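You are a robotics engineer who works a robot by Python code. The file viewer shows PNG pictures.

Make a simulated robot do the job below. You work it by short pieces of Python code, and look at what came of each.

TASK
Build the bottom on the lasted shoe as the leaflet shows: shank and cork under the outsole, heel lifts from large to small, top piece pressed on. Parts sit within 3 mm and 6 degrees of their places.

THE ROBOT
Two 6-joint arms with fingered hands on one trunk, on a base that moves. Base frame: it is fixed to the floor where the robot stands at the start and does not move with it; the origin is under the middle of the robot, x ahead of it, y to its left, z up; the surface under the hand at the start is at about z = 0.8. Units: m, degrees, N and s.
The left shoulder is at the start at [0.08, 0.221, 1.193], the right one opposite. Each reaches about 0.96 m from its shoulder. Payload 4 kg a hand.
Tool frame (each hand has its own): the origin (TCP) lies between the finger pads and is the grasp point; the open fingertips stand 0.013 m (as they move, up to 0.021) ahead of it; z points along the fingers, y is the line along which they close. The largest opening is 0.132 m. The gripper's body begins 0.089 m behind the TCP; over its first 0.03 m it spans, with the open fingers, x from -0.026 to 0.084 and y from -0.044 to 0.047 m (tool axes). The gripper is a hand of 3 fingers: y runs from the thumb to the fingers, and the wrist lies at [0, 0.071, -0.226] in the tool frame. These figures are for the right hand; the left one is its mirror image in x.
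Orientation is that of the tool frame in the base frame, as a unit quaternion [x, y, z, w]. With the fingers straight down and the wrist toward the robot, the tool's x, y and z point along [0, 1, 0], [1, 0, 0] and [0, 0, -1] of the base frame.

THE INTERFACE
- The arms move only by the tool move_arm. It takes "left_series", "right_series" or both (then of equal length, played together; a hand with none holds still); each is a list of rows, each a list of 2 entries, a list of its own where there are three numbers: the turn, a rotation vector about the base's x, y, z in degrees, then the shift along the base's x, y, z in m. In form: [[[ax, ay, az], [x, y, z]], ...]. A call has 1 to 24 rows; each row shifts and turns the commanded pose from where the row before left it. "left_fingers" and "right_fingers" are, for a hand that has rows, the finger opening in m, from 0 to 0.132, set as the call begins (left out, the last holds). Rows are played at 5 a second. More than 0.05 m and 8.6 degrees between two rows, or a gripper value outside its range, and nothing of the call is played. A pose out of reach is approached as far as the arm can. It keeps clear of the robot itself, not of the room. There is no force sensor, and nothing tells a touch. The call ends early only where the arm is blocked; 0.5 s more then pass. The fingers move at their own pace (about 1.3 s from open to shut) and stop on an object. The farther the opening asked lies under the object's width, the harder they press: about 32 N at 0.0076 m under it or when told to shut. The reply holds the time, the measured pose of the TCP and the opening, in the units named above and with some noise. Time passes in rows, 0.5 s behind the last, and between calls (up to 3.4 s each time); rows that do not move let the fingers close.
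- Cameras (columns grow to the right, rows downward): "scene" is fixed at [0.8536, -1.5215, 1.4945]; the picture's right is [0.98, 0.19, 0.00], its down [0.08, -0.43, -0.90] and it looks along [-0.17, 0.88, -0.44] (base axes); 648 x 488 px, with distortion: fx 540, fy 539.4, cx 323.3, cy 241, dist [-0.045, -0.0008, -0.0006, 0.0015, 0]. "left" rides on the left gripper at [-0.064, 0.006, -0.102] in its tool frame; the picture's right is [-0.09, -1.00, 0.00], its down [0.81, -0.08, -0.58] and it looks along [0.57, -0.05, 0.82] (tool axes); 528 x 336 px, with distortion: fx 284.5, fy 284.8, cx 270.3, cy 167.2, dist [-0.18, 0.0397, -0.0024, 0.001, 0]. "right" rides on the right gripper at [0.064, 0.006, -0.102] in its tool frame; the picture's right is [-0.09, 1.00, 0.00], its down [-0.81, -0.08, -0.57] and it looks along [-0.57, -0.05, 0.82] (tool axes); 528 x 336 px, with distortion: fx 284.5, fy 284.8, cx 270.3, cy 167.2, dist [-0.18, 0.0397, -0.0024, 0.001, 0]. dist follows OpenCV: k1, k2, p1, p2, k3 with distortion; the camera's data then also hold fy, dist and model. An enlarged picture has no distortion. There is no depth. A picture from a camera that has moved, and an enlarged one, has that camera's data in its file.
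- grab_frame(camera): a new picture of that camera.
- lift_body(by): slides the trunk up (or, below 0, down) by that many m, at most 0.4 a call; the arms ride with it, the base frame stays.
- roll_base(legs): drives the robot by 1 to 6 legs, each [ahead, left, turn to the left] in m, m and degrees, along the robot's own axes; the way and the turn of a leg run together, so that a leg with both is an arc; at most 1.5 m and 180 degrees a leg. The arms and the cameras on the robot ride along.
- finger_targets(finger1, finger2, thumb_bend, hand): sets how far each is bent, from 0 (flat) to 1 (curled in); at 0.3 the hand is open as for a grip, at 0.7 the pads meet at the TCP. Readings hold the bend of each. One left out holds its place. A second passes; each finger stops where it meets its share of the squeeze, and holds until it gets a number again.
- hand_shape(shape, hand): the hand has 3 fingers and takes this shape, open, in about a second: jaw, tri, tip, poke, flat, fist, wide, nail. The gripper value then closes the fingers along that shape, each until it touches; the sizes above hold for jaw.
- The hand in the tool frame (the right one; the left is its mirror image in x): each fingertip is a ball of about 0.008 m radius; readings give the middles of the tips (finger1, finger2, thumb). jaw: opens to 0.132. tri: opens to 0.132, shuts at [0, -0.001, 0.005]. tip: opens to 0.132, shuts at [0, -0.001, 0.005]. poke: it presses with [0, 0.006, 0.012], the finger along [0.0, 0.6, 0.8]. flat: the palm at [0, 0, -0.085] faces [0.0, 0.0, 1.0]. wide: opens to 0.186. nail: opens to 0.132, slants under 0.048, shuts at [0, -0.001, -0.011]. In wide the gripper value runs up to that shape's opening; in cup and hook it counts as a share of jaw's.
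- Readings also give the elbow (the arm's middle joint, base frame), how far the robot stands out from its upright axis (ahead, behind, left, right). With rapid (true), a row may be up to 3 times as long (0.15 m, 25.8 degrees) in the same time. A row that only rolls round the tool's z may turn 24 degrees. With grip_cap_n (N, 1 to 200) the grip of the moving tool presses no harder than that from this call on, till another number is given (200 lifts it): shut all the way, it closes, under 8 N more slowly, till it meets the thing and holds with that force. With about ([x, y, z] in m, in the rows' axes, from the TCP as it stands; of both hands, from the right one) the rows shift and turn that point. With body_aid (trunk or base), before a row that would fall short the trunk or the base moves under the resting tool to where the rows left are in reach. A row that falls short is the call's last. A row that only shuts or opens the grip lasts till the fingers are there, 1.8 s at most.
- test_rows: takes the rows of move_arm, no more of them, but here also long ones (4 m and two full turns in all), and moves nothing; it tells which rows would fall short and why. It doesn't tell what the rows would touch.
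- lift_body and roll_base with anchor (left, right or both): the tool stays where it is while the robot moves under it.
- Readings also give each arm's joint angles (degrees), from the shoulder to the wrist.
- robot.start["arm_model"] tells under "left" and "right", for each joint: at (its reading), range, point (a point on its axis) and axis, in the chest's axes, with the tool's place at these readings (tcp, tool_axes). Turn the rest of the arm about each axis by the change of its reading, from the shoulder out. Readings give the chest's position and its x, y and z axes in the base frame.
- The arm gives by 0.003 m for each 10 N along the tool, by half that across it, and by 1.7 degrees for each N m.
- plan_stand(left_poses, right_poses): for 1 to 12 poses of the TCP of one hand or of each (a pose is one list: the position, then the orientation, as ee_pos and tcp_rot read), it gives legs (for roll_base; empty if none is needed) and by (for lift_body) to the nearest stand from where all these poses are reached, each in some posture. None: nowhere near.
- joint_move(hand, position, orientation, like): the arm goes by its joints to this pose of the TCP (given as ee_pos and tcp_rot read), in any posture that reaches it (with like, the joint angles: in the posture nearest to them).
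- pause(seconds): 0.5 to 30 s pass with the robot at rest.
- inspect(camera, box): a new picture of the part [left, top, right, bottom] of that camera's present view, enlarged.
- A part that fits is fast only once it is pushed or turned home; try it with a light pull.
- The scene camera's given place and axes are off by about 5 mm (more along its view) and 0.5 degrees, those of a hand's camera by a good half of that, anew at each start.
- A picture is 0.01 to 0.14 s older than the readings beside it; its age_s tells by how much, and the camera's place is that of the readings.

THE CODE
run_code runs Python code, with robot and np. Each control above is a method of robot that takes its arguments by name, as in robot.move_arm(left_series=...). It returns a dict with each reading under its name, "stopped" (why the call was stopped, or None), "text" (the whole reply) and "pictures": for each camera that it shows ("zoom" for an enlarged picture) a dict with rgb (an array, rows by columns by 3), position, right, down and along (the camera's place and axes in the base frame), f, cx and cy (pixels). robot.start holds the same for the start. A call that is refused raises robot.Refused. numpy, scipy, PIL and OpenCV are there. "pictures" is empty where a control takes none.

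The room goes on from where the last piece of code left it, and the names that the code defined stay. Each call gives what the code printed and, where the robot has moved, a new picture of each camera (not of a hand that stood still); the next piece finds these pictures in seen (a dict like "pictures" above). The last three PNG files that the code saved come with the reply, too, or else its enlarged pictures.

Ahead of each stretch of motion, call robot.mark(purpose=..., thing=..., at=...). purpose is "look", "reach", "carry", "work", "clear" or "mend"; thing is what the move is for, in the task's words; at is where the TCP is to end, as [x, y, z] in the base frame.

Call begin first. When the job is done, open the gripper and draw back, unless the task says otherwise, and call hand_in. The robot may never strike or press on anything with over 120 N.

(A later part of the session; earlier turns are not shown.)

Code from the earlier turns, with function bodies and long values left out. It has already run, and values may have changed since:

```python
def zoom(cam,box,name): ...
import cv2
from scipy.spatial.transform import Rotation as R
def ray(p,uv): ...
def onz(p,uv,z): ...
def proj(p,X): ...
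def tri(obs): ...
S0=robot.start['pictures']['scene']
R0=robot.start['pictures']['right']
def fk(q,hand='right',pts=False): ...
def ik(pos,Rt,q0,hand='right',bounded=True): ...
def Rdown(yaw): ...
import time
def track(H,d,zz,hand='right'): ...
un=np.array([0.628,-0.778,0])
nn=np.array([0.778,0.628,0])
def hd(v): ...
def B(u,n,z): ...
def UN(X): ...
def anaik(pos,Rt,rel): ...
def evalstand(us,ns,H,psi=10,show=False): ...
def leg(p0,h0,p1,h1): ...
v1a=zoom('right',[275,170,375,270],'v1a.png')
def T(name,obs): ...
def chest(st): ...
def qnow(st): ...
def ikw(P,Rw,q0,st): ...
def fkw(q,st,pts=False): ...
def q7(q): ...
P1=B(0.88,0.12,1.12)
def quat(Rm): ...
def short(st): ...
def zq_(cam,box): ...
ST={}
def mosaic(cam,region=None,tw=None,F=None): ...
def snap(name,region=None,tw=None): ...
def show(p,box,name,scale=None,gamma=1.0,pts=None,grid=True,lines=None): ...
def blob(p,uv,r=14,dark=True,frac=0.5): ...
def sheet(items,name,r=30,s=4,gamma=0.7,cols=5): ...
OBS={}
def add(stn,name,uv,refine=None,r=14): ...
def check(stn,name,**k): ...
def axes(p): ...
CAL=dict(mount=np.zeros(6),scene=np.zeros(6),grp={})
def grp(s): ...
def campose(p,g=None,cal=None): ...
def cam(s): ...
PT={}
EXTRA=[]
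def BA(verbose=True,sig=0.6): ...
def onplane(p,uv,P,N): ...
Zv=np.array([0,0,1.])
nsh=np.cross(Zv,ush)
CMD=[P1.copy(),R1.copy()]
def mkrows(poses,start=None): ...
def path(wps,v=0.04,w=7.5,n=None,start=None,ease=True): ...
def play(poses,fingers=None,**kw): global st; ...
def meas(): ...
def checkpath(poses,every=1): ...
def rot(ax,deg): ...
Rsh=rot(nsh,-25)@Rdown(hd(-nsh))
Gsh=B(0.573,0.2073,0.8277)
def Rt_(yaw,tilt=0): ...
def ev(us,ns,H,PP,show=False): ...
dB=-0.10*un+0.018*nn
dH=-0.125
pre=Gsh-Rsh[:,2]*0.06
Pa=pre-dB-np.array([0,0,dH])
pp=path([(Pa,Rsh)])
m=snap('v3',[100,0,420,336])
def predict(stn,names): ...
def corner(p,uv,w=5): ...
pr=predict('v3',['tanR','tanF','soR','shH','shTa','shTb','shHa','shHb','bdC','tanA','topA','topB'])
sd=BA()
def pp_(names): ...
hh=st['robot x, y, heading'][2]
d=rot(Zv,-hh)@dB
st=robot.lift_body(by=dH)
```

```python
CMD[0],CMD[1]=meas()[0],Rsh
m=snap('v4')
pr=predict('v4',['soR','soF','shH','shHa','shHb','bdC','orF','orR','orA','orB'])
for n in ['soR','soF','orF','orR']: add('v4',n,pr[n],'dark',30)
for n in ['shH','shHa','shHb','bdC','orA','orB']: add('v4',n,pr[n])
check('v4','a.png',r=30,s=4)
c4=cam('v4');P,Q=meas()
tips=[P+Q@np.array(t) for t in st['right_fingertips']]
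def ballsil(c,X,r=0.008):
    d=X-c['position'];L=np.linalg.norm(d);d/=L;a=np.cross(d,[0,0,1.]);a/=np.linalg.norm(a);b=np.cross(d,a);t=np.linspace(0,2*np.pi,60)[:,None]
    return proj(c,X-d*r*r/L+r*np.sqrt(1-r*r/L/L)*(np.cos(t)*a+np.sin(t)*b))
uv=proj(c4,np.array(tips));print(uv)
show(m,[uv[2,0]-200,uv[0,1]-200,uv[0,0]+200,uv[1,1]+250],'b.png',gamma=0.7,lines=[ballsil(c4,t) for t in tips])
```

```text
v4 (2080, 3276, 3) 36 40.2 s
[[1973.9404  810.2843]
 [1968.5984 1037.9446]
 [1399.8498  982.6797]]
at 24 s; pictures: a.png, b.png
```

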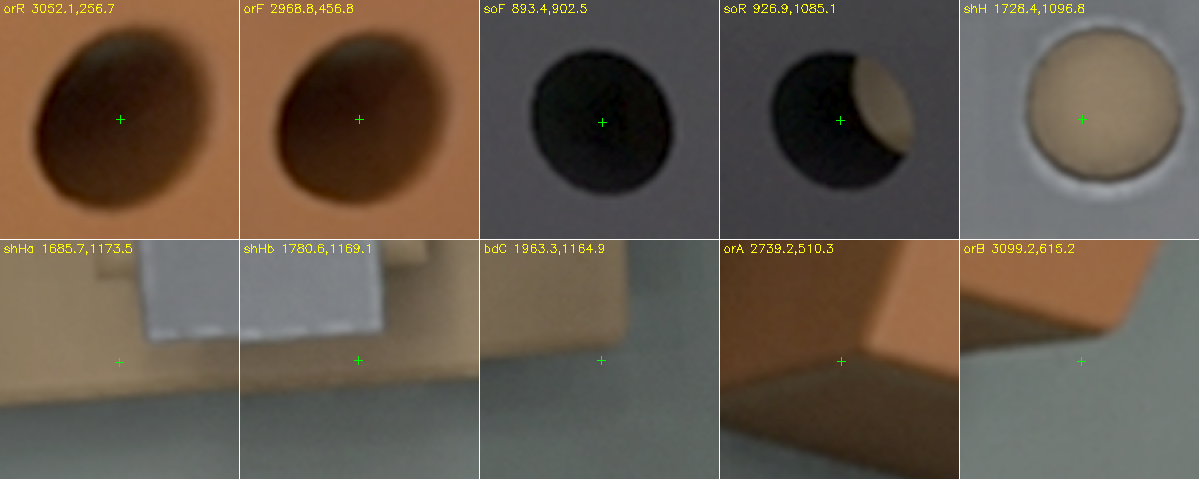

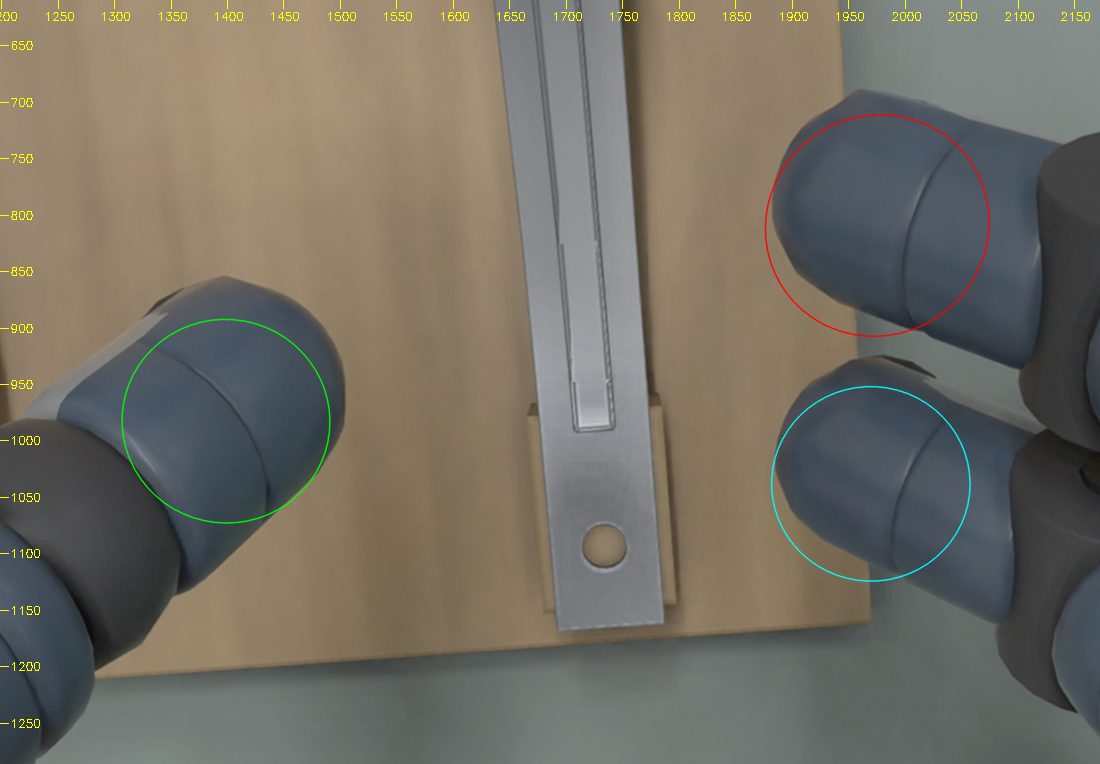

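```python
for n,uv in dict(soR=(927.6,1085),shH=(1732,1093.5),shHa=(1693,1167.5),shHb=(1786.7,1162),bdC=(1969.7,1161),orA=(2744.7,507.3),orB=(3108.5,607.5)).items(): add('v4',n,uv)
def silpts(p,c0,angs,r0=60,r1=150):
    img=p['rgb'].astype(np.float32);g=cv2.GaussianBlur(img[...,2]-img[...,0],(0,0),1.0);out=[]
    for a in np.radians(angs):
        rs=np.arange(r0,r1,0.25);xy=np.array(c0)+rs[:,None]*[np.cos(a),np.sin(a)]
        v=cv2.remap(g,xy[:,0].astype(np.float32)[None],xy[:,1].astype(np.float32)[None],cv2.INTER_LINEAR)[0]
        out.append(xy[np.argmin(np.gradient(v))])
    return np.array(out)
def fitball(p,pts):
    d=np.c_[(pts-[p['cx'],p['cy']])/p['f'],np.ones(len(pts))];d/=np.linalg.norm(d,axis=1)[:,None]
    w=np.linalg.lstsq(d,np.ones(len(d)),rcond=None)[0];c=w/np.linalg.norm(w);ang=np.arccos(1/np.linalg.norm(w))
    return c,ang,np.std(np.arccos(d@c))*p['f']
m=ST['v4'];L=[];TIPOBS=[]
Rc0=axes(m);P,Q=meas()
for c0,angs,t in [((1980,790),np.arange(115,250,5),(0.012,0.0247,0.0053)),((1972,1015),np.arange(120,255,5),(-0.012,0.0247,0.0053)),((1410,955),np.arange(-90,40,5),(0,-0.026,0.004))]:
    s=silpts(m,c0,angs);L.append(s);c,ang,e=fitball(m,s)
    Xc=Rc0.T@(P+Q@np.array(t)-m['position'])
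    print(c*np.linalg.norm(Xc)*1000,Xc*1000,'radius',np.sin(ang)*np.linalg.norm(Xc)*1000,e,'diff',(Xc-c*np.linalg.norm(Xc))*1000)
    TIPOBS.append((Xc,c))
show(m,[1200,610,2170,1290],'b.png',gamma=0.7,lines=L)
print('camera in tool',Q.T@(m['position']-P),Q.T@Rc0)
```

```text
[ 24.0731 -19.5763 116.1961] [ 23.4417 -19.6229 116.3172] radius 7.687395448106845 0.6585497788312775 diff [-0.6314 -0.0466  0.1212]
[ 26.331   -0.8727 129.9041] [ 25.6906  -0.0587 130.0352] radius 7.757921430161793 0.6460382445008275 diff [-0.6404  0.814   0.1311]
[-25.1924  -5.6868 124.8795] [-25.9081  -5.1469 124.7564] radius 8.978590370113842 0.685938671701484 diff [-0.7157  0.5398 -0.1231]
camera in tool [ 0.0647  0.0059 -0.1012] [[-0.0937 -0.8152 -0.5716]
 [ 0.9956 -0.0779 -0.0522]
 [-0.002  -0.574   0.8189]]
at 24 s; pictures: b.png
```

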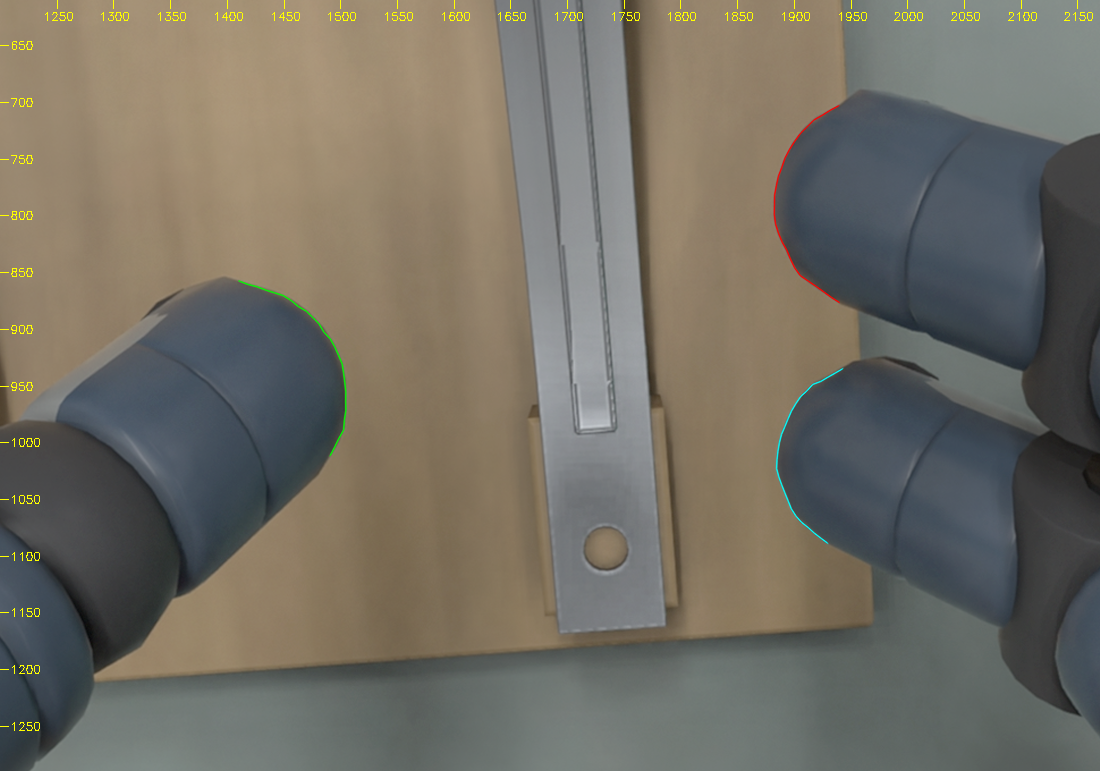

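```python
pairs=[(robot.start['right_ee_pos'],robot.start['right_tcp_rot'],R0)]
for s in ('v2','v3','v4'): pairs.append((ST[s]['st']['right_ee_pos'],ST[s]['st']['right_tcp_rot'],ST[s]))
pairs.append(([0.3678,-0.6565,1.3147],[0.358,0.934,0.001,-0.002],v1a))
for P,q,p in pairs:
    Q=R.from_quat(q).as_matrix();Rc=axes(p);print(Rc.T@(np.array(P)-p['position'])*1000,Q.T@(p['position']-np.array(P))*1000,(Q.T@Rc)[:,0],(Q.T@Rc)[:,2])
print(st.keys(), st['pictures'].keys())
```

```text
[ -1.0693  -4.4895 120.6137] [  65.2336    6.6623 -101.3369] [-0.0925  0.9957 -0.0046] [-0.572  -0.0493  0.8188]
[  0.3018  -6.2979 120.2074] [  63.6027    5.8618 -102.0289] [-0.0926  0.9957  0.0024] [-0.5716 -0.0552  0.8187]
[  0.648   -7.5752 120.8116] [  63.0935    5.1374 -103.1798] [-0.0946  0.9955 -0.002 ] [-0.5728 -0.0528  0.818 ]
[ -0.0146  -4.8756 120.1246] [  64.6854    5.9012 -101.1665] [-0.0937  0.9956 -0.002 ] [-0.5716 -0.0522  0.8189]
[ -1.0897  -6.9744 119.2502] [  62.8828    7.1309 -101.3181] [-0.0921  0.9957  0.0021] [-0.5757 -0.055   0.8158]
dict_keys(['stopped', 'text', 'clock', 'left_ee_pos', 'left_tcp_rot', 'left_grip_width', 'left_shape', 'left_bend', 'left_fingertips', 'left_joint angles', 'left_elbow', 'right_ee_pos', 'right_tcp_rot', 'right_grip_width', 'right_shape', 'right_bend', 'right_fingertips', 'right_joint angles', 'right_elbow', 'trunk travel left (down, up)', 'robot x, y, heading', 'stands out', 'chest position', 'chest axes', 'pictures']) dict_keys([])
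at 24 s; pictures: none, as the robot has not moved
```

```python
ph=np.radians(5.33);tl=np.radians(35)
_r=np.array([-np.sin(ph),np.cos(ph),0]);_a=np.array([-np.sin(tl)*np.cos(ph),-np.sin(tl)*np.sin(ph),np.cos(tl)])
RM=np.c_[_r,np.cross(_a,_r),_a];PM=np.array([0.064,0.006,-0.102])
def tcp_from_cam(p):
    Q=axes(p)@RM.T;return np.array(p['position'])-Q@PM,Q
for s in ST:
    if ST[s]['cam']=='right':
        ST[s].setdefault('ee',ST[s]['tcp']);ST[s]['tcp']=tcp_from_cam(ST[s])[0]
def tcp(s):
    P,Q=tcp_from_cam(ST[s]);e=CAL['grp'].get(grp(s),np.zeros(6));return P+e[:3],R.from_rotvec(e[3:]).as_matrix()@Q
TIPC=[(np.array(t),c) for t,(Xc,c) in zip([(0.012,0.0247,0.005),(-0.012,0.0247,0.005),(0,-0.026,0.004)],TIPOBS)]
def tipres(cal,X):
    d=cal['mount'];pos=PM+RM@d[:3];Rc=RM@R.from_rotvec(d[3:]).as_matrix();out=[]
    for t,c in TIPC:
        x=Rc.T@(t-pos);out.append((x[:2]-c[:2]/c[2]*x[2])/0.0005)
    return np.concatenate(out)
EXTRA[:]=[tipres]
SIGP=0.0007
sd=BA();print(tipres(CAL,None)*0.5)
for s in ('v2','v3','v4'): print(s,'BA',UN(tcp(s)[0])*1000,'cam',UN(ST[s]['tcp'])*1000,'ee',UN(ST[s]['ee'])*1000)
print(UN(P1)*1000,UN(Pa)*1000)
pp_(['pinR','pinF','shH','shTa','shTb','shHa','shHb','slTa','slTb','tanF','bdB','orF','soF','soR'])
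```

```text
cost 33.0 n 129
mount [-0.5  -0.4  -0.35  0.02 -0.08  0.02] +- [0.37 0.37 1.07 0.08 0.08 0.11]
scene [ 0.89 -3.98 -3.   -0.51  0.07  0.19] +- [1.73 1.75 2.12 0.09 0.1  0.12]
  v0 [ 0.03 -0.3   0.11 -0.09 -0.02 -0.04]
  v1 [-0.25  0.43 -0.03  0.11  0.06  0.02]
  v2 [ 0.02 -0.05 -0.11  0.02  0.04 -0.07]
  v3 [ 0.04 -0.4  -0.22  0.   -0.01  0.13]
  v4 [ 0.15  0.3   0.14  0.02 -0.05 -0.01]
   sc0 32 rms 0.44 worst topB 0.8
   v0 6 rms 0.28 worst topB 0.4
   v1a 4 rms 0.38 worst slTb 0.6
   v1b 3 rms 0.47 worst tanA 0.5
   v2 36 rms 0.53 worst shHa 1.2
   v3 26 rms 0.43 worst shH 1.0
   v4 10 rms 0.42 worst shH 1.0
[-0.067  -0.2969 -0.0675  0.5012  0.0646 -0.0049]
v2 BA [ 879.0505  120.7725 1118.4451] cam [ 878.9964  120.7924 1118.5598] ee [ 879.46    120.4172 1118.6   ]
v3 BA [ 647.6822  190.0385 1005.8869] cam [ 647.349   190.2617 1006.1105] ee [ 648.9108  189.4598 1005.4   ]
v4 BA [549.8682 208.2112 882.7753] cam [550.0069 207.9106 882.6339] ee [549.103  207.9628 883.1   ]
[ 879.7078  119.9602 1120.    ] [ 647.4245  189.4409 1007.0785]
pinR [828.1  75.3 981.5] [0.5 0.6 1.1]
pinF [852.   75.2 981.6] [0.6 0.6 1.1]
shH [523.6 207.5 820.3] [0.6 0.6 1.3]
shTa [629.  213.  855.6] [0.5 0.5 1.2]
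shTb [628.8 200.2 855.4] [0.5 0.5 1.2]
shHa [513.8 213.8 820.2] [0.6 0.6 1.3]
shHb [513.3 201.1 819.7] [0.6 0.6 1.3]
slTa [959.3  82.1 975.7] [0.7 0.7 1.1]
slTb [959.2  66.7 975.8] [0.7 0.7 1.1]
tanF [733.8  68.6 811.2] [0.5 0.5 1.2]
bdB [771.6 172.7 805.5] [0.6 0.6 1.2]
orF [589.9  46.4 811.2] [0.5 0.5 1.3]
soF [559.2 311.9 827.9] [0.6 0.7 1.3]
soR [535.3 312.  827.8] [0.6 0.7 1.3]
at 24 s; pictures: none, as the robot has not moved
```

```python
def sc_at(X,name=None,tw=108):
    S=dict(S0);uv=proj(S,X)[0];x=int(np.clip(uv[0]-tw/2,0,648-tw));y=int(np.clip(uv[1]-tw*0.3765,0,488-82))
    p=zq_('scene',[x,y,x+tw,y+int(round(tw*0.753))]);p=dict(p,cam='scene')
    if name: ST[name]=p
    pos,Rc=campose(p);return dict(p,position=pos,right=Rc[:,0],down=Rc[:,1],along=Rc[:,2])
def tipsw(s,tips=None):
    P,Q=tcp(s);return [P+Q@np.array(t) for t in (tips or ST[s]['st']['right_fingertips'])]
s4=sc_at(B(0.56,0.208,0.86),'sc4')
tw_=tipsw('v4',[t for t,_ in TIPC])
uv=proj(s4,np.array(tw_));print(uv)
show(s4,[uv[:,0].min()-60,uv[:,1].min()-70,uv[:,0].max()+60,uv[:,1].max()+60],'a.png',gamma=0.6,lines=[ballsil(s4,t,r) for t,r in zip(tw_,(0.0077,0.0077,0.009))])
```

```text
[[262.3809 194.2088]
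 [237.5117 190.153 ]
 [372.5151 156.5362]]
at 24 s; pictures: a.png
```

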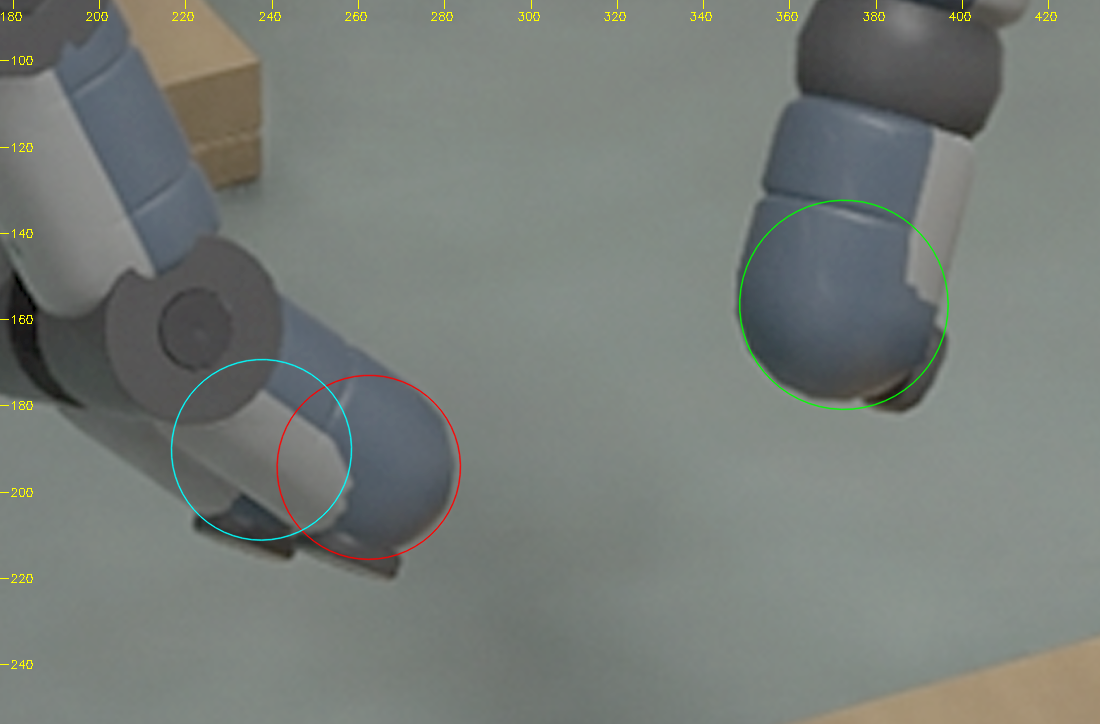

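```python
SCT=[('sc4','v4',(0.012,0.0247,0.005),(261.3,192.6)),('sc4','v4',(0,-0.026,0.004),(371.8,154.8))]
def sctres(cal,X):
    out=[]
    for s,v,t,uv in SCT:
        p=ST[s];pos,Rc=campose(p,None,cal);P,Q=tcp_from_cam(ST[v]);e=cal['grp'][grp(v)]
        W=P+e[:3]+R.from_rotvec(e[3:]).as_matrix()@Q@np.array(t);c=(W-pos)@Rc
        out.append((p['f']*c[:2]/c[2]+[p['cx'],p['cy']]-uv)/1.2)
    return np.concatenate(out)
EXTRA[:]=[tipres,sctres];SIGP=0.0004
sd=BA();pp_(['pinR','pinF','shH','shTa','shTb','shHa','shHb','slTa','slTb','tanF','bdB'])
sc=cam('sc0')
axs=(PT['shTa']+PT['shTb'])/2-PT['shH'];axs[2]=0;axs/=np.linalg.norm(axs);print('shank heading',hd(axs),'shoe',hd(PT['pinF']-PT['pinR']),hd((PT['slTa']+PT['slTb'])/2-PT['pinR']))
prof=np.array([UN(onplane(sc,uv,PT['shTa'],nsh)) for uv in [(528,191),(545,195),(562,199),(580,201),(598,203)]]);print(prof*1000)
ug=0.5735;zg=np.interp(ug,prof[:,0],prof[:,2])-0.0006
Gsh=PT['shH']+axs*(ug-UN(PT['shH'])[0]);Gsh[2]=zg
Rsh=rot(nsh,-25)@Rdown(hd(axs)-90)
Tsh=Gsh-0.006*Rsh[:,2];print(UN(Gsh),UN(Tsh))
def sync(s=None,p=None):
    P,Q=tcp(s) if s else tcp_from_cam(p or seen['right']);CMD[0],CMD[1]=P,Q
sync('v4')
play(path([(Tsh,Rsh)],v=0.02))
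```

```text
cost 34.4 n 133
mount [-0.59 -0.51  0.28  0.04 -0.06  0.01] +- [0.31 0.34 0.47 0.08 0.07 0.1 ]
scene [ 1.07 -3.87 -2.58 -0.53  0.06  0.19] +- [1.31 1.45 1.53 0.08 0.07 0.11]
  v0 [ 0.01 -0.12  0.05 -0.11 -0.03 -0.05]
  v1 [-0.09  0.17  0.    0.11  0.07  0.04]
  v2 [ 0.04 -0.03 -0.03  0.03  0.05 -0.07]
  v3 [-0.02 -0.28 -0.19 -0.02 -0.01  0.13]
  v4 [ 0.05  0.23  0.13  0.02 -0.08 -0.02]
   sc0 32 rms 0.44 worst brB 0.9
   v0 6 rms 0.28 worst topB 0.4
   v1a 4 rms 0.41 worst slTb 0.7
   v1b 3 rms 0.46 worst tanA 0.5
   v2 36 rms 0.53 worst shHa 1.2
   v3 26 rms 0.43 worst shH 0.9
   v4 10 rms 0.41 worst shH 0.9
pinR [828.1  75.4 981. ] [0.4 0.4 0.6]
pinF [852.   75.3 981.1] [0.4 0.4 0.6]
shH [523.7 207.4 819.7] [0.4 0.4 0.6]
shTa [629.  213.  854.9] [0.4 0.4 0.6]
shTb [628.8 200.2 854.7] [0.4 0.4 0.6]
shHa [513.9 213.8 819.5] [0.4 0.5 0.7]
shHb [513.4 201.1 819. ] [0.4 0.4 0.7]
slTa [959.3  82.2 975.2] [0.5 0.5 0.6]
slTb [959.2  66.8 975.3] [0.5 0.5 0.6]
tanF [733.9  68.7 810.7] [0.4 0.4 0.6]
bdB [771.6 172.8 805. ] [0.4 0.4 0.6]
shank heading -51.55060598234509 shoe -51.46955383146747 -51.49576953176409
[[558.6225 213.5608 822.3037]
 [573.4693 213.4415 829.1856]
 [587.9571 213.325  835.9012]
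 [602.9252 213.2048 843.8469]
 [617.5084 213.0876 851.5883]]
[0.5735 0.207  0.8286] [0.571  0.2071 0.834 ]
t 25.3 stopped None UN [0.5705 0.2063 0.8338] rot [ 0.2607 -0.3318 -0.9066] yaw 218.47 grip 0.0348 q [ 23.4  -3.   96.4 -12.4 -48.8 161.3] H 1.4324
   tips [[0.0118, 0.0246, 0.0048], [-0.0122, 0.0248, 0.0058], [0.0001, -0.026, 0.004]] [0.6, 0.6, 0.59] | 
   meas-cmd mm(u,n,z) [-0.42 -0.73 -0.24] deg [-0.14  0.04  0.02]
at 25 s; pictures: scene, right
```

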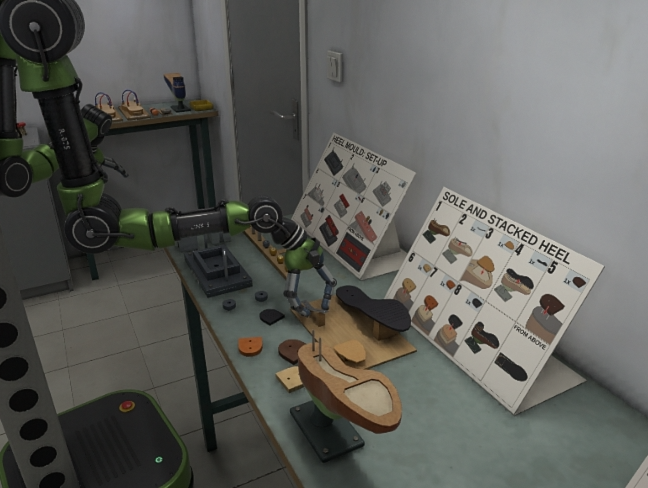

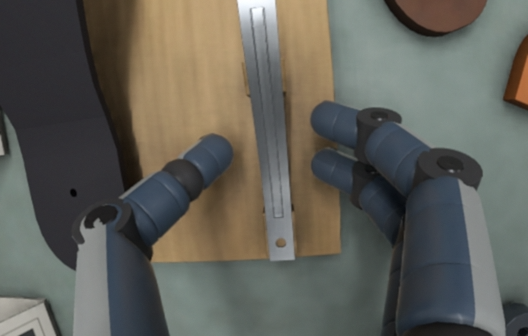

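```python
def snap(name,region=None,tw=None):
    t=time.time();m=mosaic('right',region,tw);m['ee']=np.array(st['right_ee_pos']);m['tcp']=tcp_from_cam(m)[0];m['st']={k:v for k,v in st.items() if k not in('pictures','text')}
    ST[name]=m;print(name,m['rgb'].shape,'tcp',UN(m['tcp'])*1000,'cmd',UN(CMD[0])*1000);return m
m=snap('v5',[195,0,365,285])
pr=predict('v5',['shH','shHa','shHb','bdC'])
for n in pr: add('v5',n,pr[n])
check('v5','a.png',r=35,s=4)
s5=sc_at(Gsh,'sc5');uv=proj(s5,Gsh)[0]
show(s5,[uv[0]-130,uv[1]-110,uv[0]+130,uv[1]+100],'b.png',gamma=0.7)
show(m,[0,0,m['rgb'].shape[1],m['rgb'].shape[0]],'c.png')
```

```text
v5 (1508, 957, 3) tcp [570.2841 206.8875 833.3162] cmd [570.9549 207.0645 834.0377]
at 25 s; pictures: a.png, b.png, c.png
```

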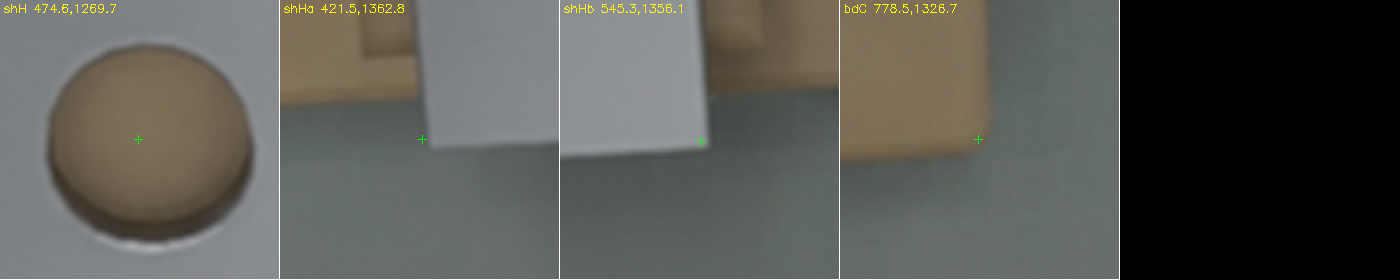

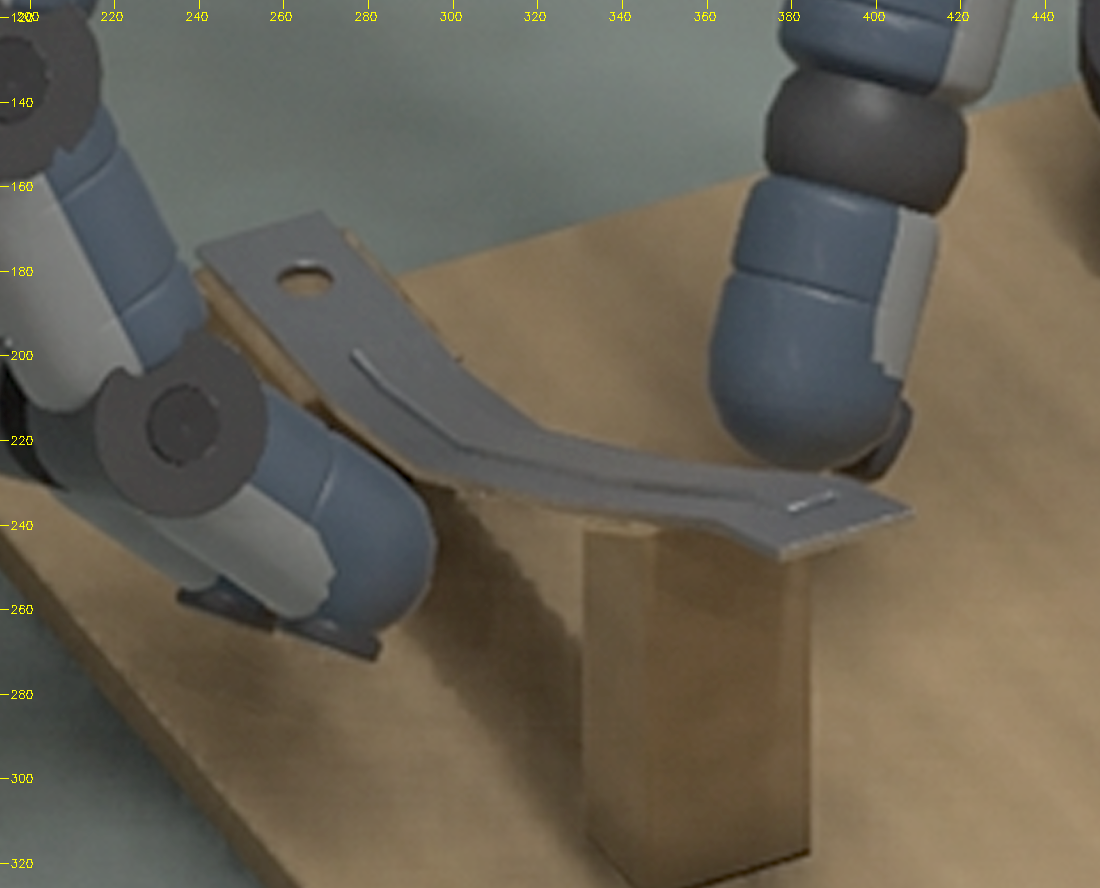

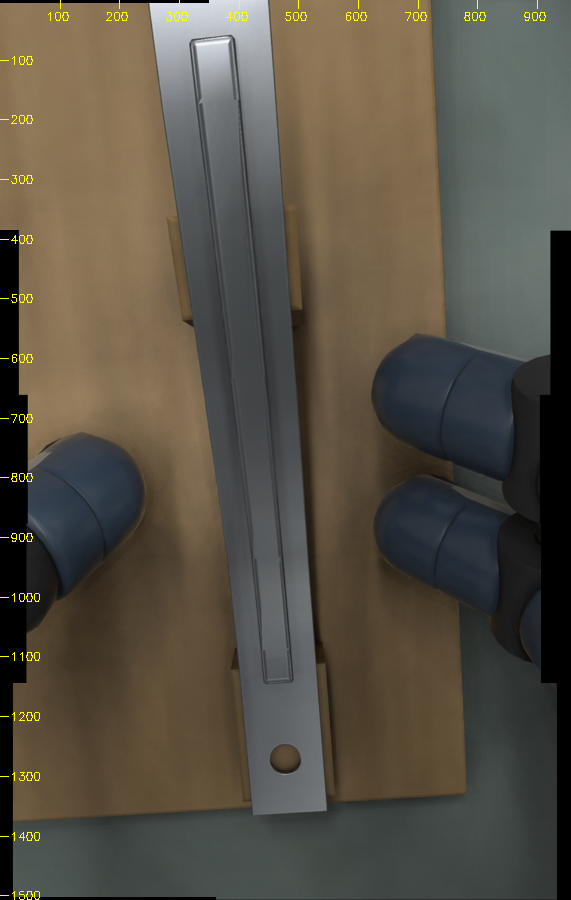

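```python
for n,uv in dict(shH=(478,1270.7),shHa=(424,1365.3),shHb=(547.4,1357.8),bdC=(781.5,1330)).items(): add('v5',n,uv)
def hold(fingers,n=1,**kw): return play([(CMD[0].copy(),CMD[1].copy())]*n,fingers=fingers,**kw)
hold(0.0,grip_cap_n=7.5)
m=snap('v6',[195,0,365,285])
s6=sc_at(Gsh,'sc6');uv=proj(s6,Gsh)[0]
show(s6,[uv[0]-130,uv[1]-110,uv[0]+130,uv[1]+100],'b.png',gamma=0.7)
show(m,[0,0,m['rgb'].shape[1],m['rgb'].shape[0]],'c.png')
```

```text
t 27.2 stopped None UN [0.5702 0.2062 0.8337] rot [ 0.2616 -0.3297 -0.9071] yaw 218.54 grip 0.0092 q [ 23.4  -3.   96.4 -12.4 -48.8 161.3] H 1.4324
   tips [[0.0121, 0.0106, 0.0055], [-0.0107, 0.0106, 0.0064], [0.0001, -0.0139, 0.0042]] [0.68, 0.68, 0.66] | 
   meas-cmd mm(u,n,z) [-0.76 -0.83 -0.34] deg [-0.05  0.11  0.09]
v6 (1508, 957, 3) tcp [569.9502 206.823  833.2171] cmd [570.9549 207.0645 834.0377]
at 27 s; pictures: scene, right, b.png, c.png
```

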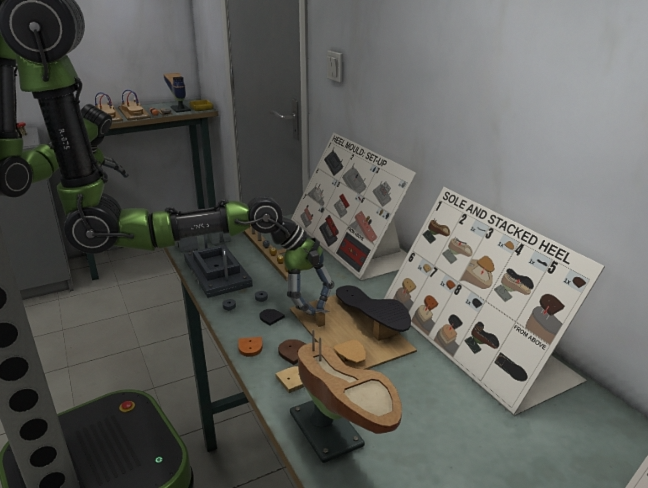

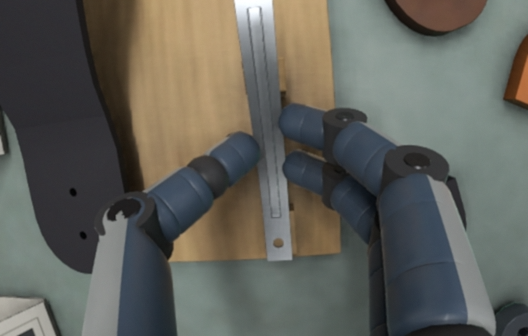

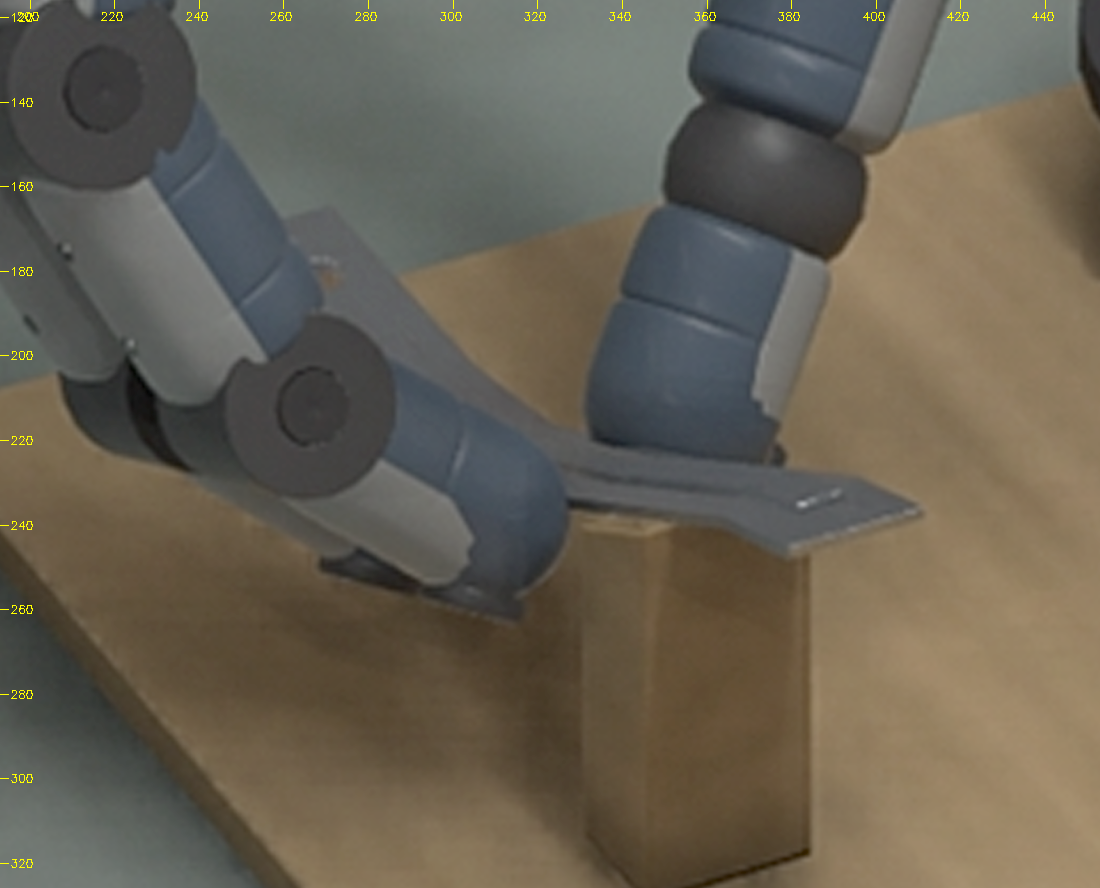

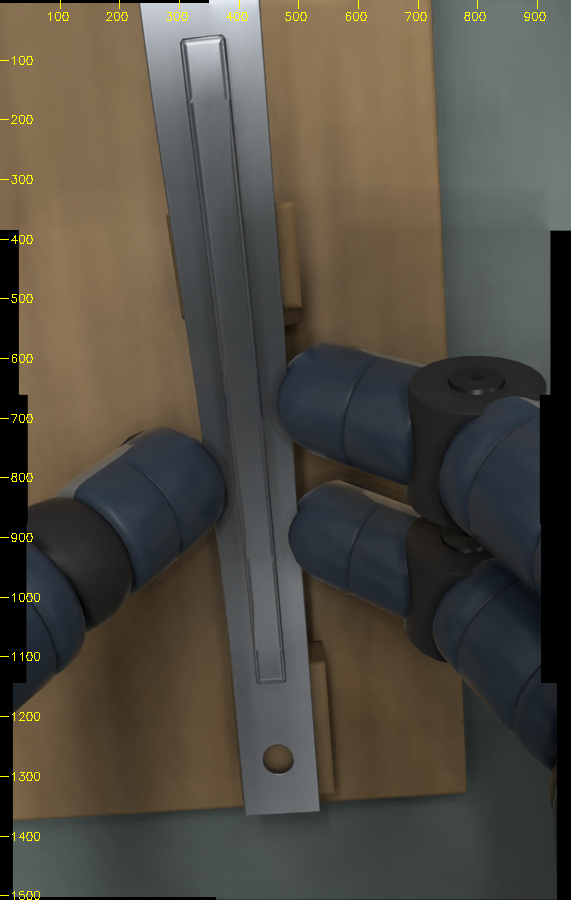

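```python
P0=CMD[0].copy();Q0=CMD[1].copy()
D=PT['pinF']-(PT['shH']+0.0012*nn);D[2]=0
hov=P0+D+[0,0,0.171]
pp=path([(P0+[0,0,0.012],Q0)],v=0.006,ease=False)
pp+=path([(P0+D*0.06+[0,0,0.08],Q0),(P0+D*0.45+[0,0,0.18],Q0),(P0+D*0.85+[0,0,0.188],Q0),(hov,Q0)],v=0.035,start=pp[-1])
checkpath(pp,4);print(len(pp))
robot.mark(purpose='carry',thing='shank',at=(hov-[0,0,0.045]).tolist())
play(pp)
```

```text
0 [0.571  0.2071 0.838 ] [ 23.  -3.  97. -12. -49. 161.] err 0.0 margin 10.9
4 [0.583  0.2022 0.8963] [ 25.  -2. 106.  -9. -59. 156.] err 0.0 margin 15.6
8 [0.6639 0.1693 0.9917] [ 39.   2. 118.   2. -74. 141.] err 0.0 margin 28.9
12 [0.7781 0.1229 1.0195] [ 57.   9. 115.  15. -80. 127.] err 0.0 margin 32.4
16 [0.8894 0.0777 1.0098] [ 70.  17. 101.  24. -79. 114.] err 0.0 margin 36.3
17 [0.8992 0.0737 1.005 ] [ 71.  18.  99.  25. -78. 113.] err 0.0 margin 35.6
18
t 32.0 stopped None UN [0.8983 0.0732 1.005 ] rot [ 0.2616 -0.3297 -0.9071] yaw 218.54 grip 0.0 q [ 71.6  17.5  99.9  25.1 -78.3 112.5] H 1.4323
   tips [[0.0121, 0.0023, 0.0038], [-0.0116, 0.002, 0.0038], [0.0002, -0.0049, 0.003]] [0.72, 0.72, 0.7] | 
   meas-cmd mm(u,n,z) [-0.96 -0.46 -0.04] deg [-0.05  0.11  0.09]
at 32 s; pictures: scene, right
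```

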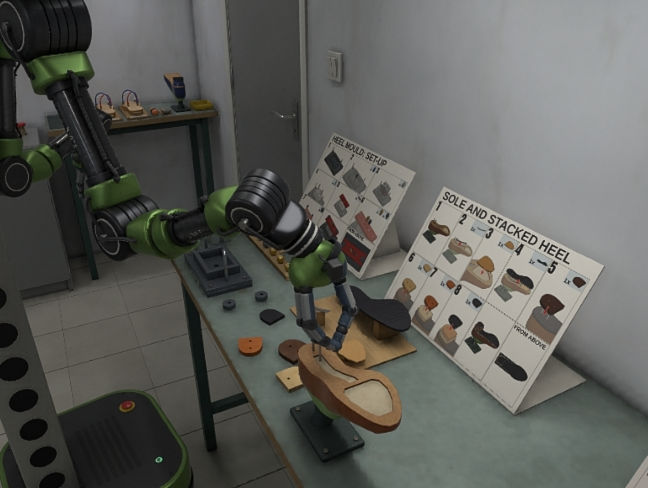

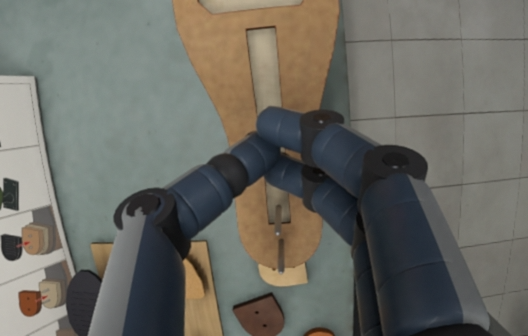

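```python
m=snap('v7',[60,0,400,336])
show(m,[0,0,m['rgb'].shape[1],m['rgb'].shape[0]],'a.png')
s7=mosaic('scene',[225,275,425,400]);ST['sc7']=s7
show(s7,[0,0,s7['rgb'].shape[1],s7['rgb'].shape[0]],'b.png',gamma=0.7)
```

```text
v7 (1988, 2038, 3) tcp [ 898.0437   73.6044 1003.9336] cmd [ 899.2478   73.6811 1005.0377]
at 32 s; pictures: a.png, b.png
```

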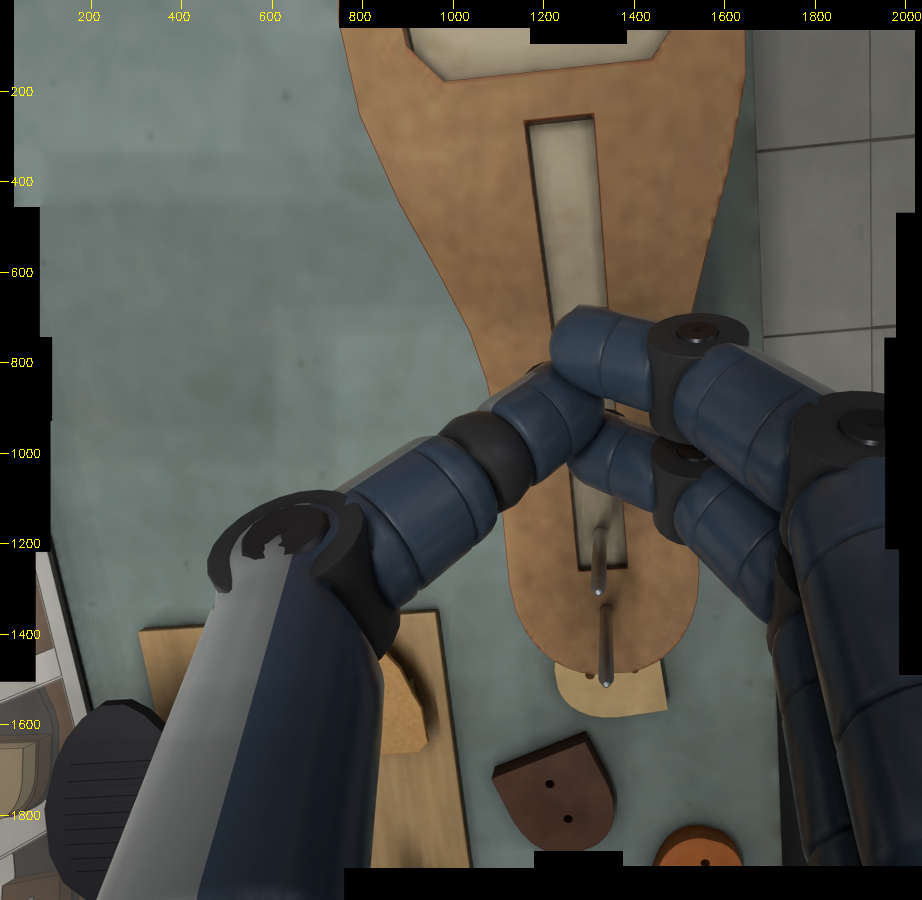

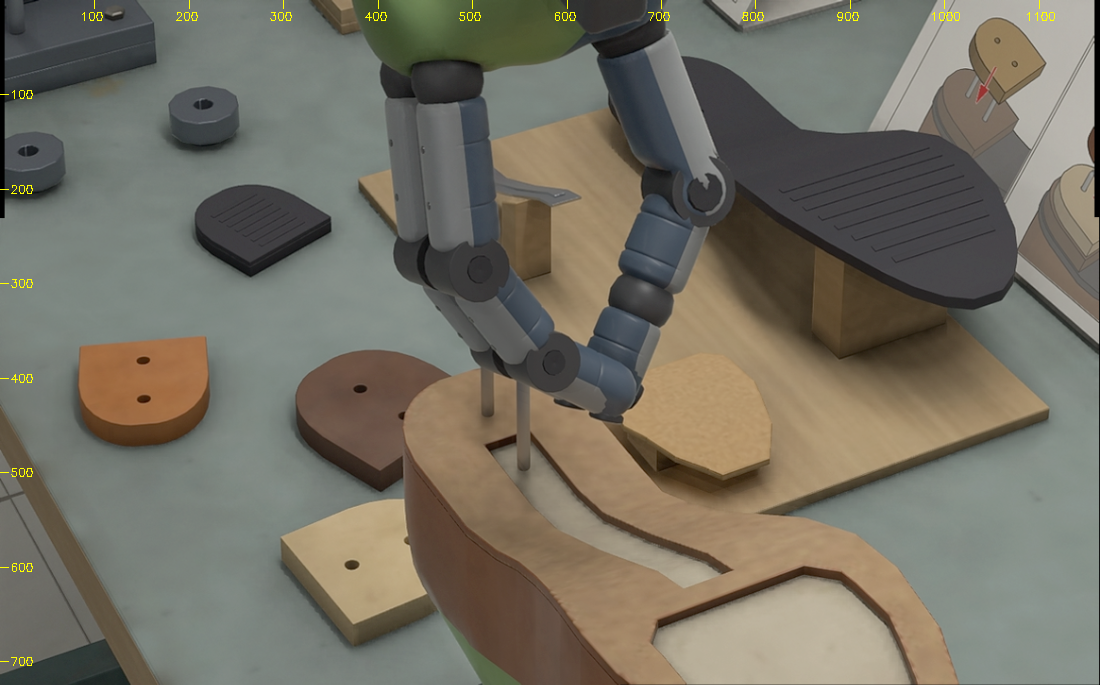

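```python
pr=predict('v7',['pinF','pinR','slTa','slTb','brR','brA','brB','tanA','bdA','bdB'])
for n in pr: add('v7',n,pr[n])
add('v7','brR',pr['brR'],'dark',18);add('v7','brF',(1213,1731),'dark',18)
for n,uv in dict(slHa=(1276,1261),slHb=(1384,1255),rk6=(977,179),rk5=(1440,130),rk7=(894,98)).items(): add('v7',n,uv)
check('v7','a.png',r=20,s=5,cols=6)
```

```text
at 32 s; pictures: a.png
```

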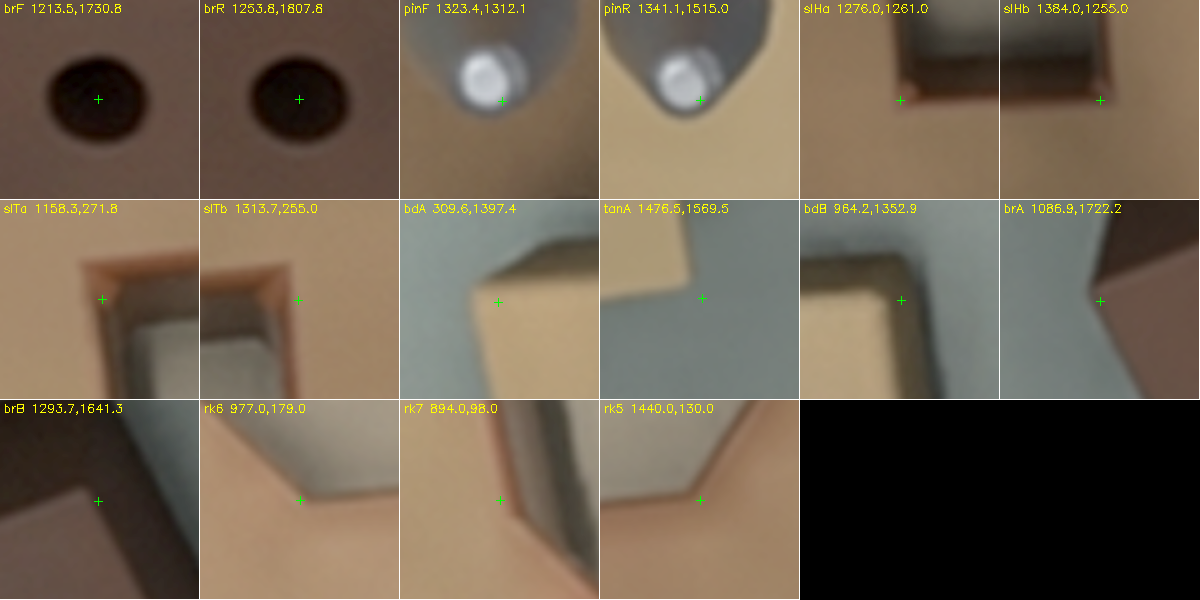

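```python
for n,uv in dict(pinF=(1320.8,1307.6),pinR=(1338.2,1511.2),slHa=(1275.4,1262.3),slHb=(1386.2,1255.4),slTa=(1154.8,265.2),slTb=(1312,248.5),bdA=(304,1394.6),tanA=(1474.2,1567),bdB=(961.3,1350.8),brA=(1085,1720.3),brB=(1290.8,1638.4),rk6=(978,179.5),rk7=(896,101.5),rk5=(1438.6,129)).items(): add('v7',n,uv)
sd=BA();pp_(['pinR','pinF','slHa','slHb','slTa','slTb','rk5','rk6','rk7','brR','brF'])
robot.mark(purpose='mend',thing='shank',at=Tsh.tolist())
st=robot.hand_shape(shape='nail',hand='right');short(st)
pre=Gsh-Rsh[:,2]*0.03
pp=path([(B(0.72,0.15,1.0),Rsh),(B(0.575,0.203,0.92),Rsh),(pre,Rsh)],v=0.04)
checkpath(pp,4)
play(pp,fingers=0.03,grip_cap_n=5)
```

```text
cost 40.2 n 167
mount [-0.67 -0.52  0.29  0.03 -0.05 -0.05] +- [0.3  0.32 0.45 0.07 0.07 0.09]
scene [ 1.65 -3.98 -3.15 -0.53  0.02  0.14] +- [1.03 1.16 1.3  0.06 0.06 0.1 ]
  v0 [-0.01 -0.13  0.05 -0.12 -0.02 -0.07]
  v1 [-0.11  0.16  0.03  0.11  0.06  0.02]
  v2 [ 0.2  -0.11  0.08  0.02  0.03 -0.08]
  v3 [-0.01 -0.33 -0.1  -0.02 -0.02  0.13]
  v4 [-0.05  0.16  0.16  0.04 -0.07 -0.03]
  v5 [ 0.22  0.03 -0.11 -0.02 -0.05  0.04]
  v7 [-0.25  0.21 -0.13 -0.01  0.08  0.03]
   sc0 36 rms 0.47 worst topB 0.8
   v0 6 rms 0.28 worst topB 0.4
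   v1a 4 rms 0.44 worst slTb 0.7
   v1b 3 rms 0.46 worst tanF 0.5
   v2 38 rms 0.51 worst shHa 1.3
   v3 26 rms 0.46 worst brA 0.8
   v4 10 rms 0.48 worst shH 1.3
   v5 4 rms 0.49 worst shH 0.6
   v7 16 rms 0.3 worst brA 0.6
pinR [828.3  75.5 981.1] [0.3 0.4 0.5]
pinF [852.2  75.4 981.1] [0.3 0.4 0.5]
slHa [841.1  83.2 938.9] [0.4 0.4 1. ]
slHb [840.8  67.9 938.5] [0.4 0.4 0.6]
slTa [959.5  82.4 975.3] [0.4 0.4 0.6]
slTb [959.4  67.  975.3] [0.4 0.4 0.6]
rk5 [968.2  54.  976.9] [0.4 0.4 0.6]
rk6 [968.4  98.6 976.9] [0.4 0.4 0.6]
rk7 [975.7 105.4 977.8] [0.4 0.4 0.5]
brR [645.3 112.6 810.5] [0.4 0.5 0.7]
brF [667.9 120.7 810.4] [0.6 0.9 1.4]
t 32.9 stopped None UN [0.8983 0.0732 1.0052] rot [ 0.2607 -0.3318 -0.9066] yaw 218.47 grip 0.1308 q [ 71.6  17.5  99.9  25.1 -78.3 112.5] H 1.4323
   tips [[0.0128, 0.0661, 0.008], [-0.0117, 0.0658, 0.007], [-0.0004, -0.0696, 0.0056]] [0.35, 0.35, 0.3] | 
0 [0.8795 0.0825 1.005 ] [ 69.  16. 102.  24. -78. 115.] err 0.0 margin 36.9
4 [0.742  0.1411 1.0012] [ 51.   6. 115.  11. -76. 131.] err 0.0 margin 31.7
8 [0.6027 0.1934 0.9522] [ 29.  -1. 114.  -6. -68. 152.] err 0.0 margin 20.4
12 [0.5608 0.2071 0.8558] [ 22.  -3. 100. -13. -53. 162.] err 0.0 margin 9.7
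t 36.5 stopped None UN [0.559  0.2065 0.8559] rot [ 0.2607 -0.3318 -0.9066] yaw 218.47 grip 0.0302 q [ 21.8  -3.4 100.6 -13.1 -52.8 162.2] H 1.4318
   tips [[0.0117, 0.023, -0.01], [-0.0119, 0.022, -0.0116], [0.0005, -0.0237, -0.0128]] [0.66, 0.66, 0.48] | 
   meas-cmd mm(u,n,z) [-1.82 -0.62  0.11] deg [-0.14  0.04  0.02]
at 37 s; pictures: scene, right
```

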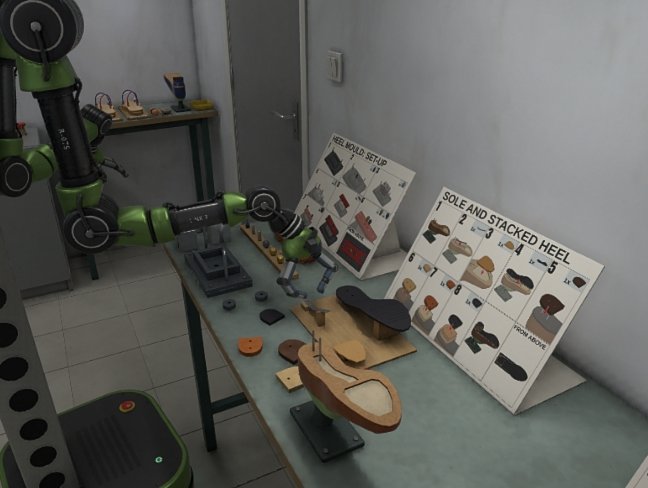

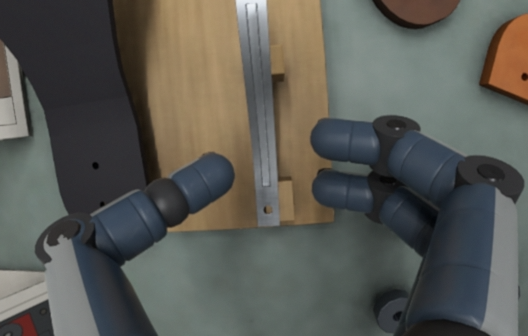

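```python
m=snap('v8',[165,0,380,260])
s8=sc_at(B(0.56,0.208,0.85),'sc8')
show(s8,[150,90,480,360],'b.png',gamma=0.6)
show(m,[0,0,m['rgb'].shape[1],m['rgb'].shape[0]],'c.png',gamma=0.8)
```

```text
v8 (1381, 1217, 3) tcp [559.9764 207.6533 854.1206] cmd [560.8141 207.146  855.7891]
at 37 s; pictures: b.png, c.png
```

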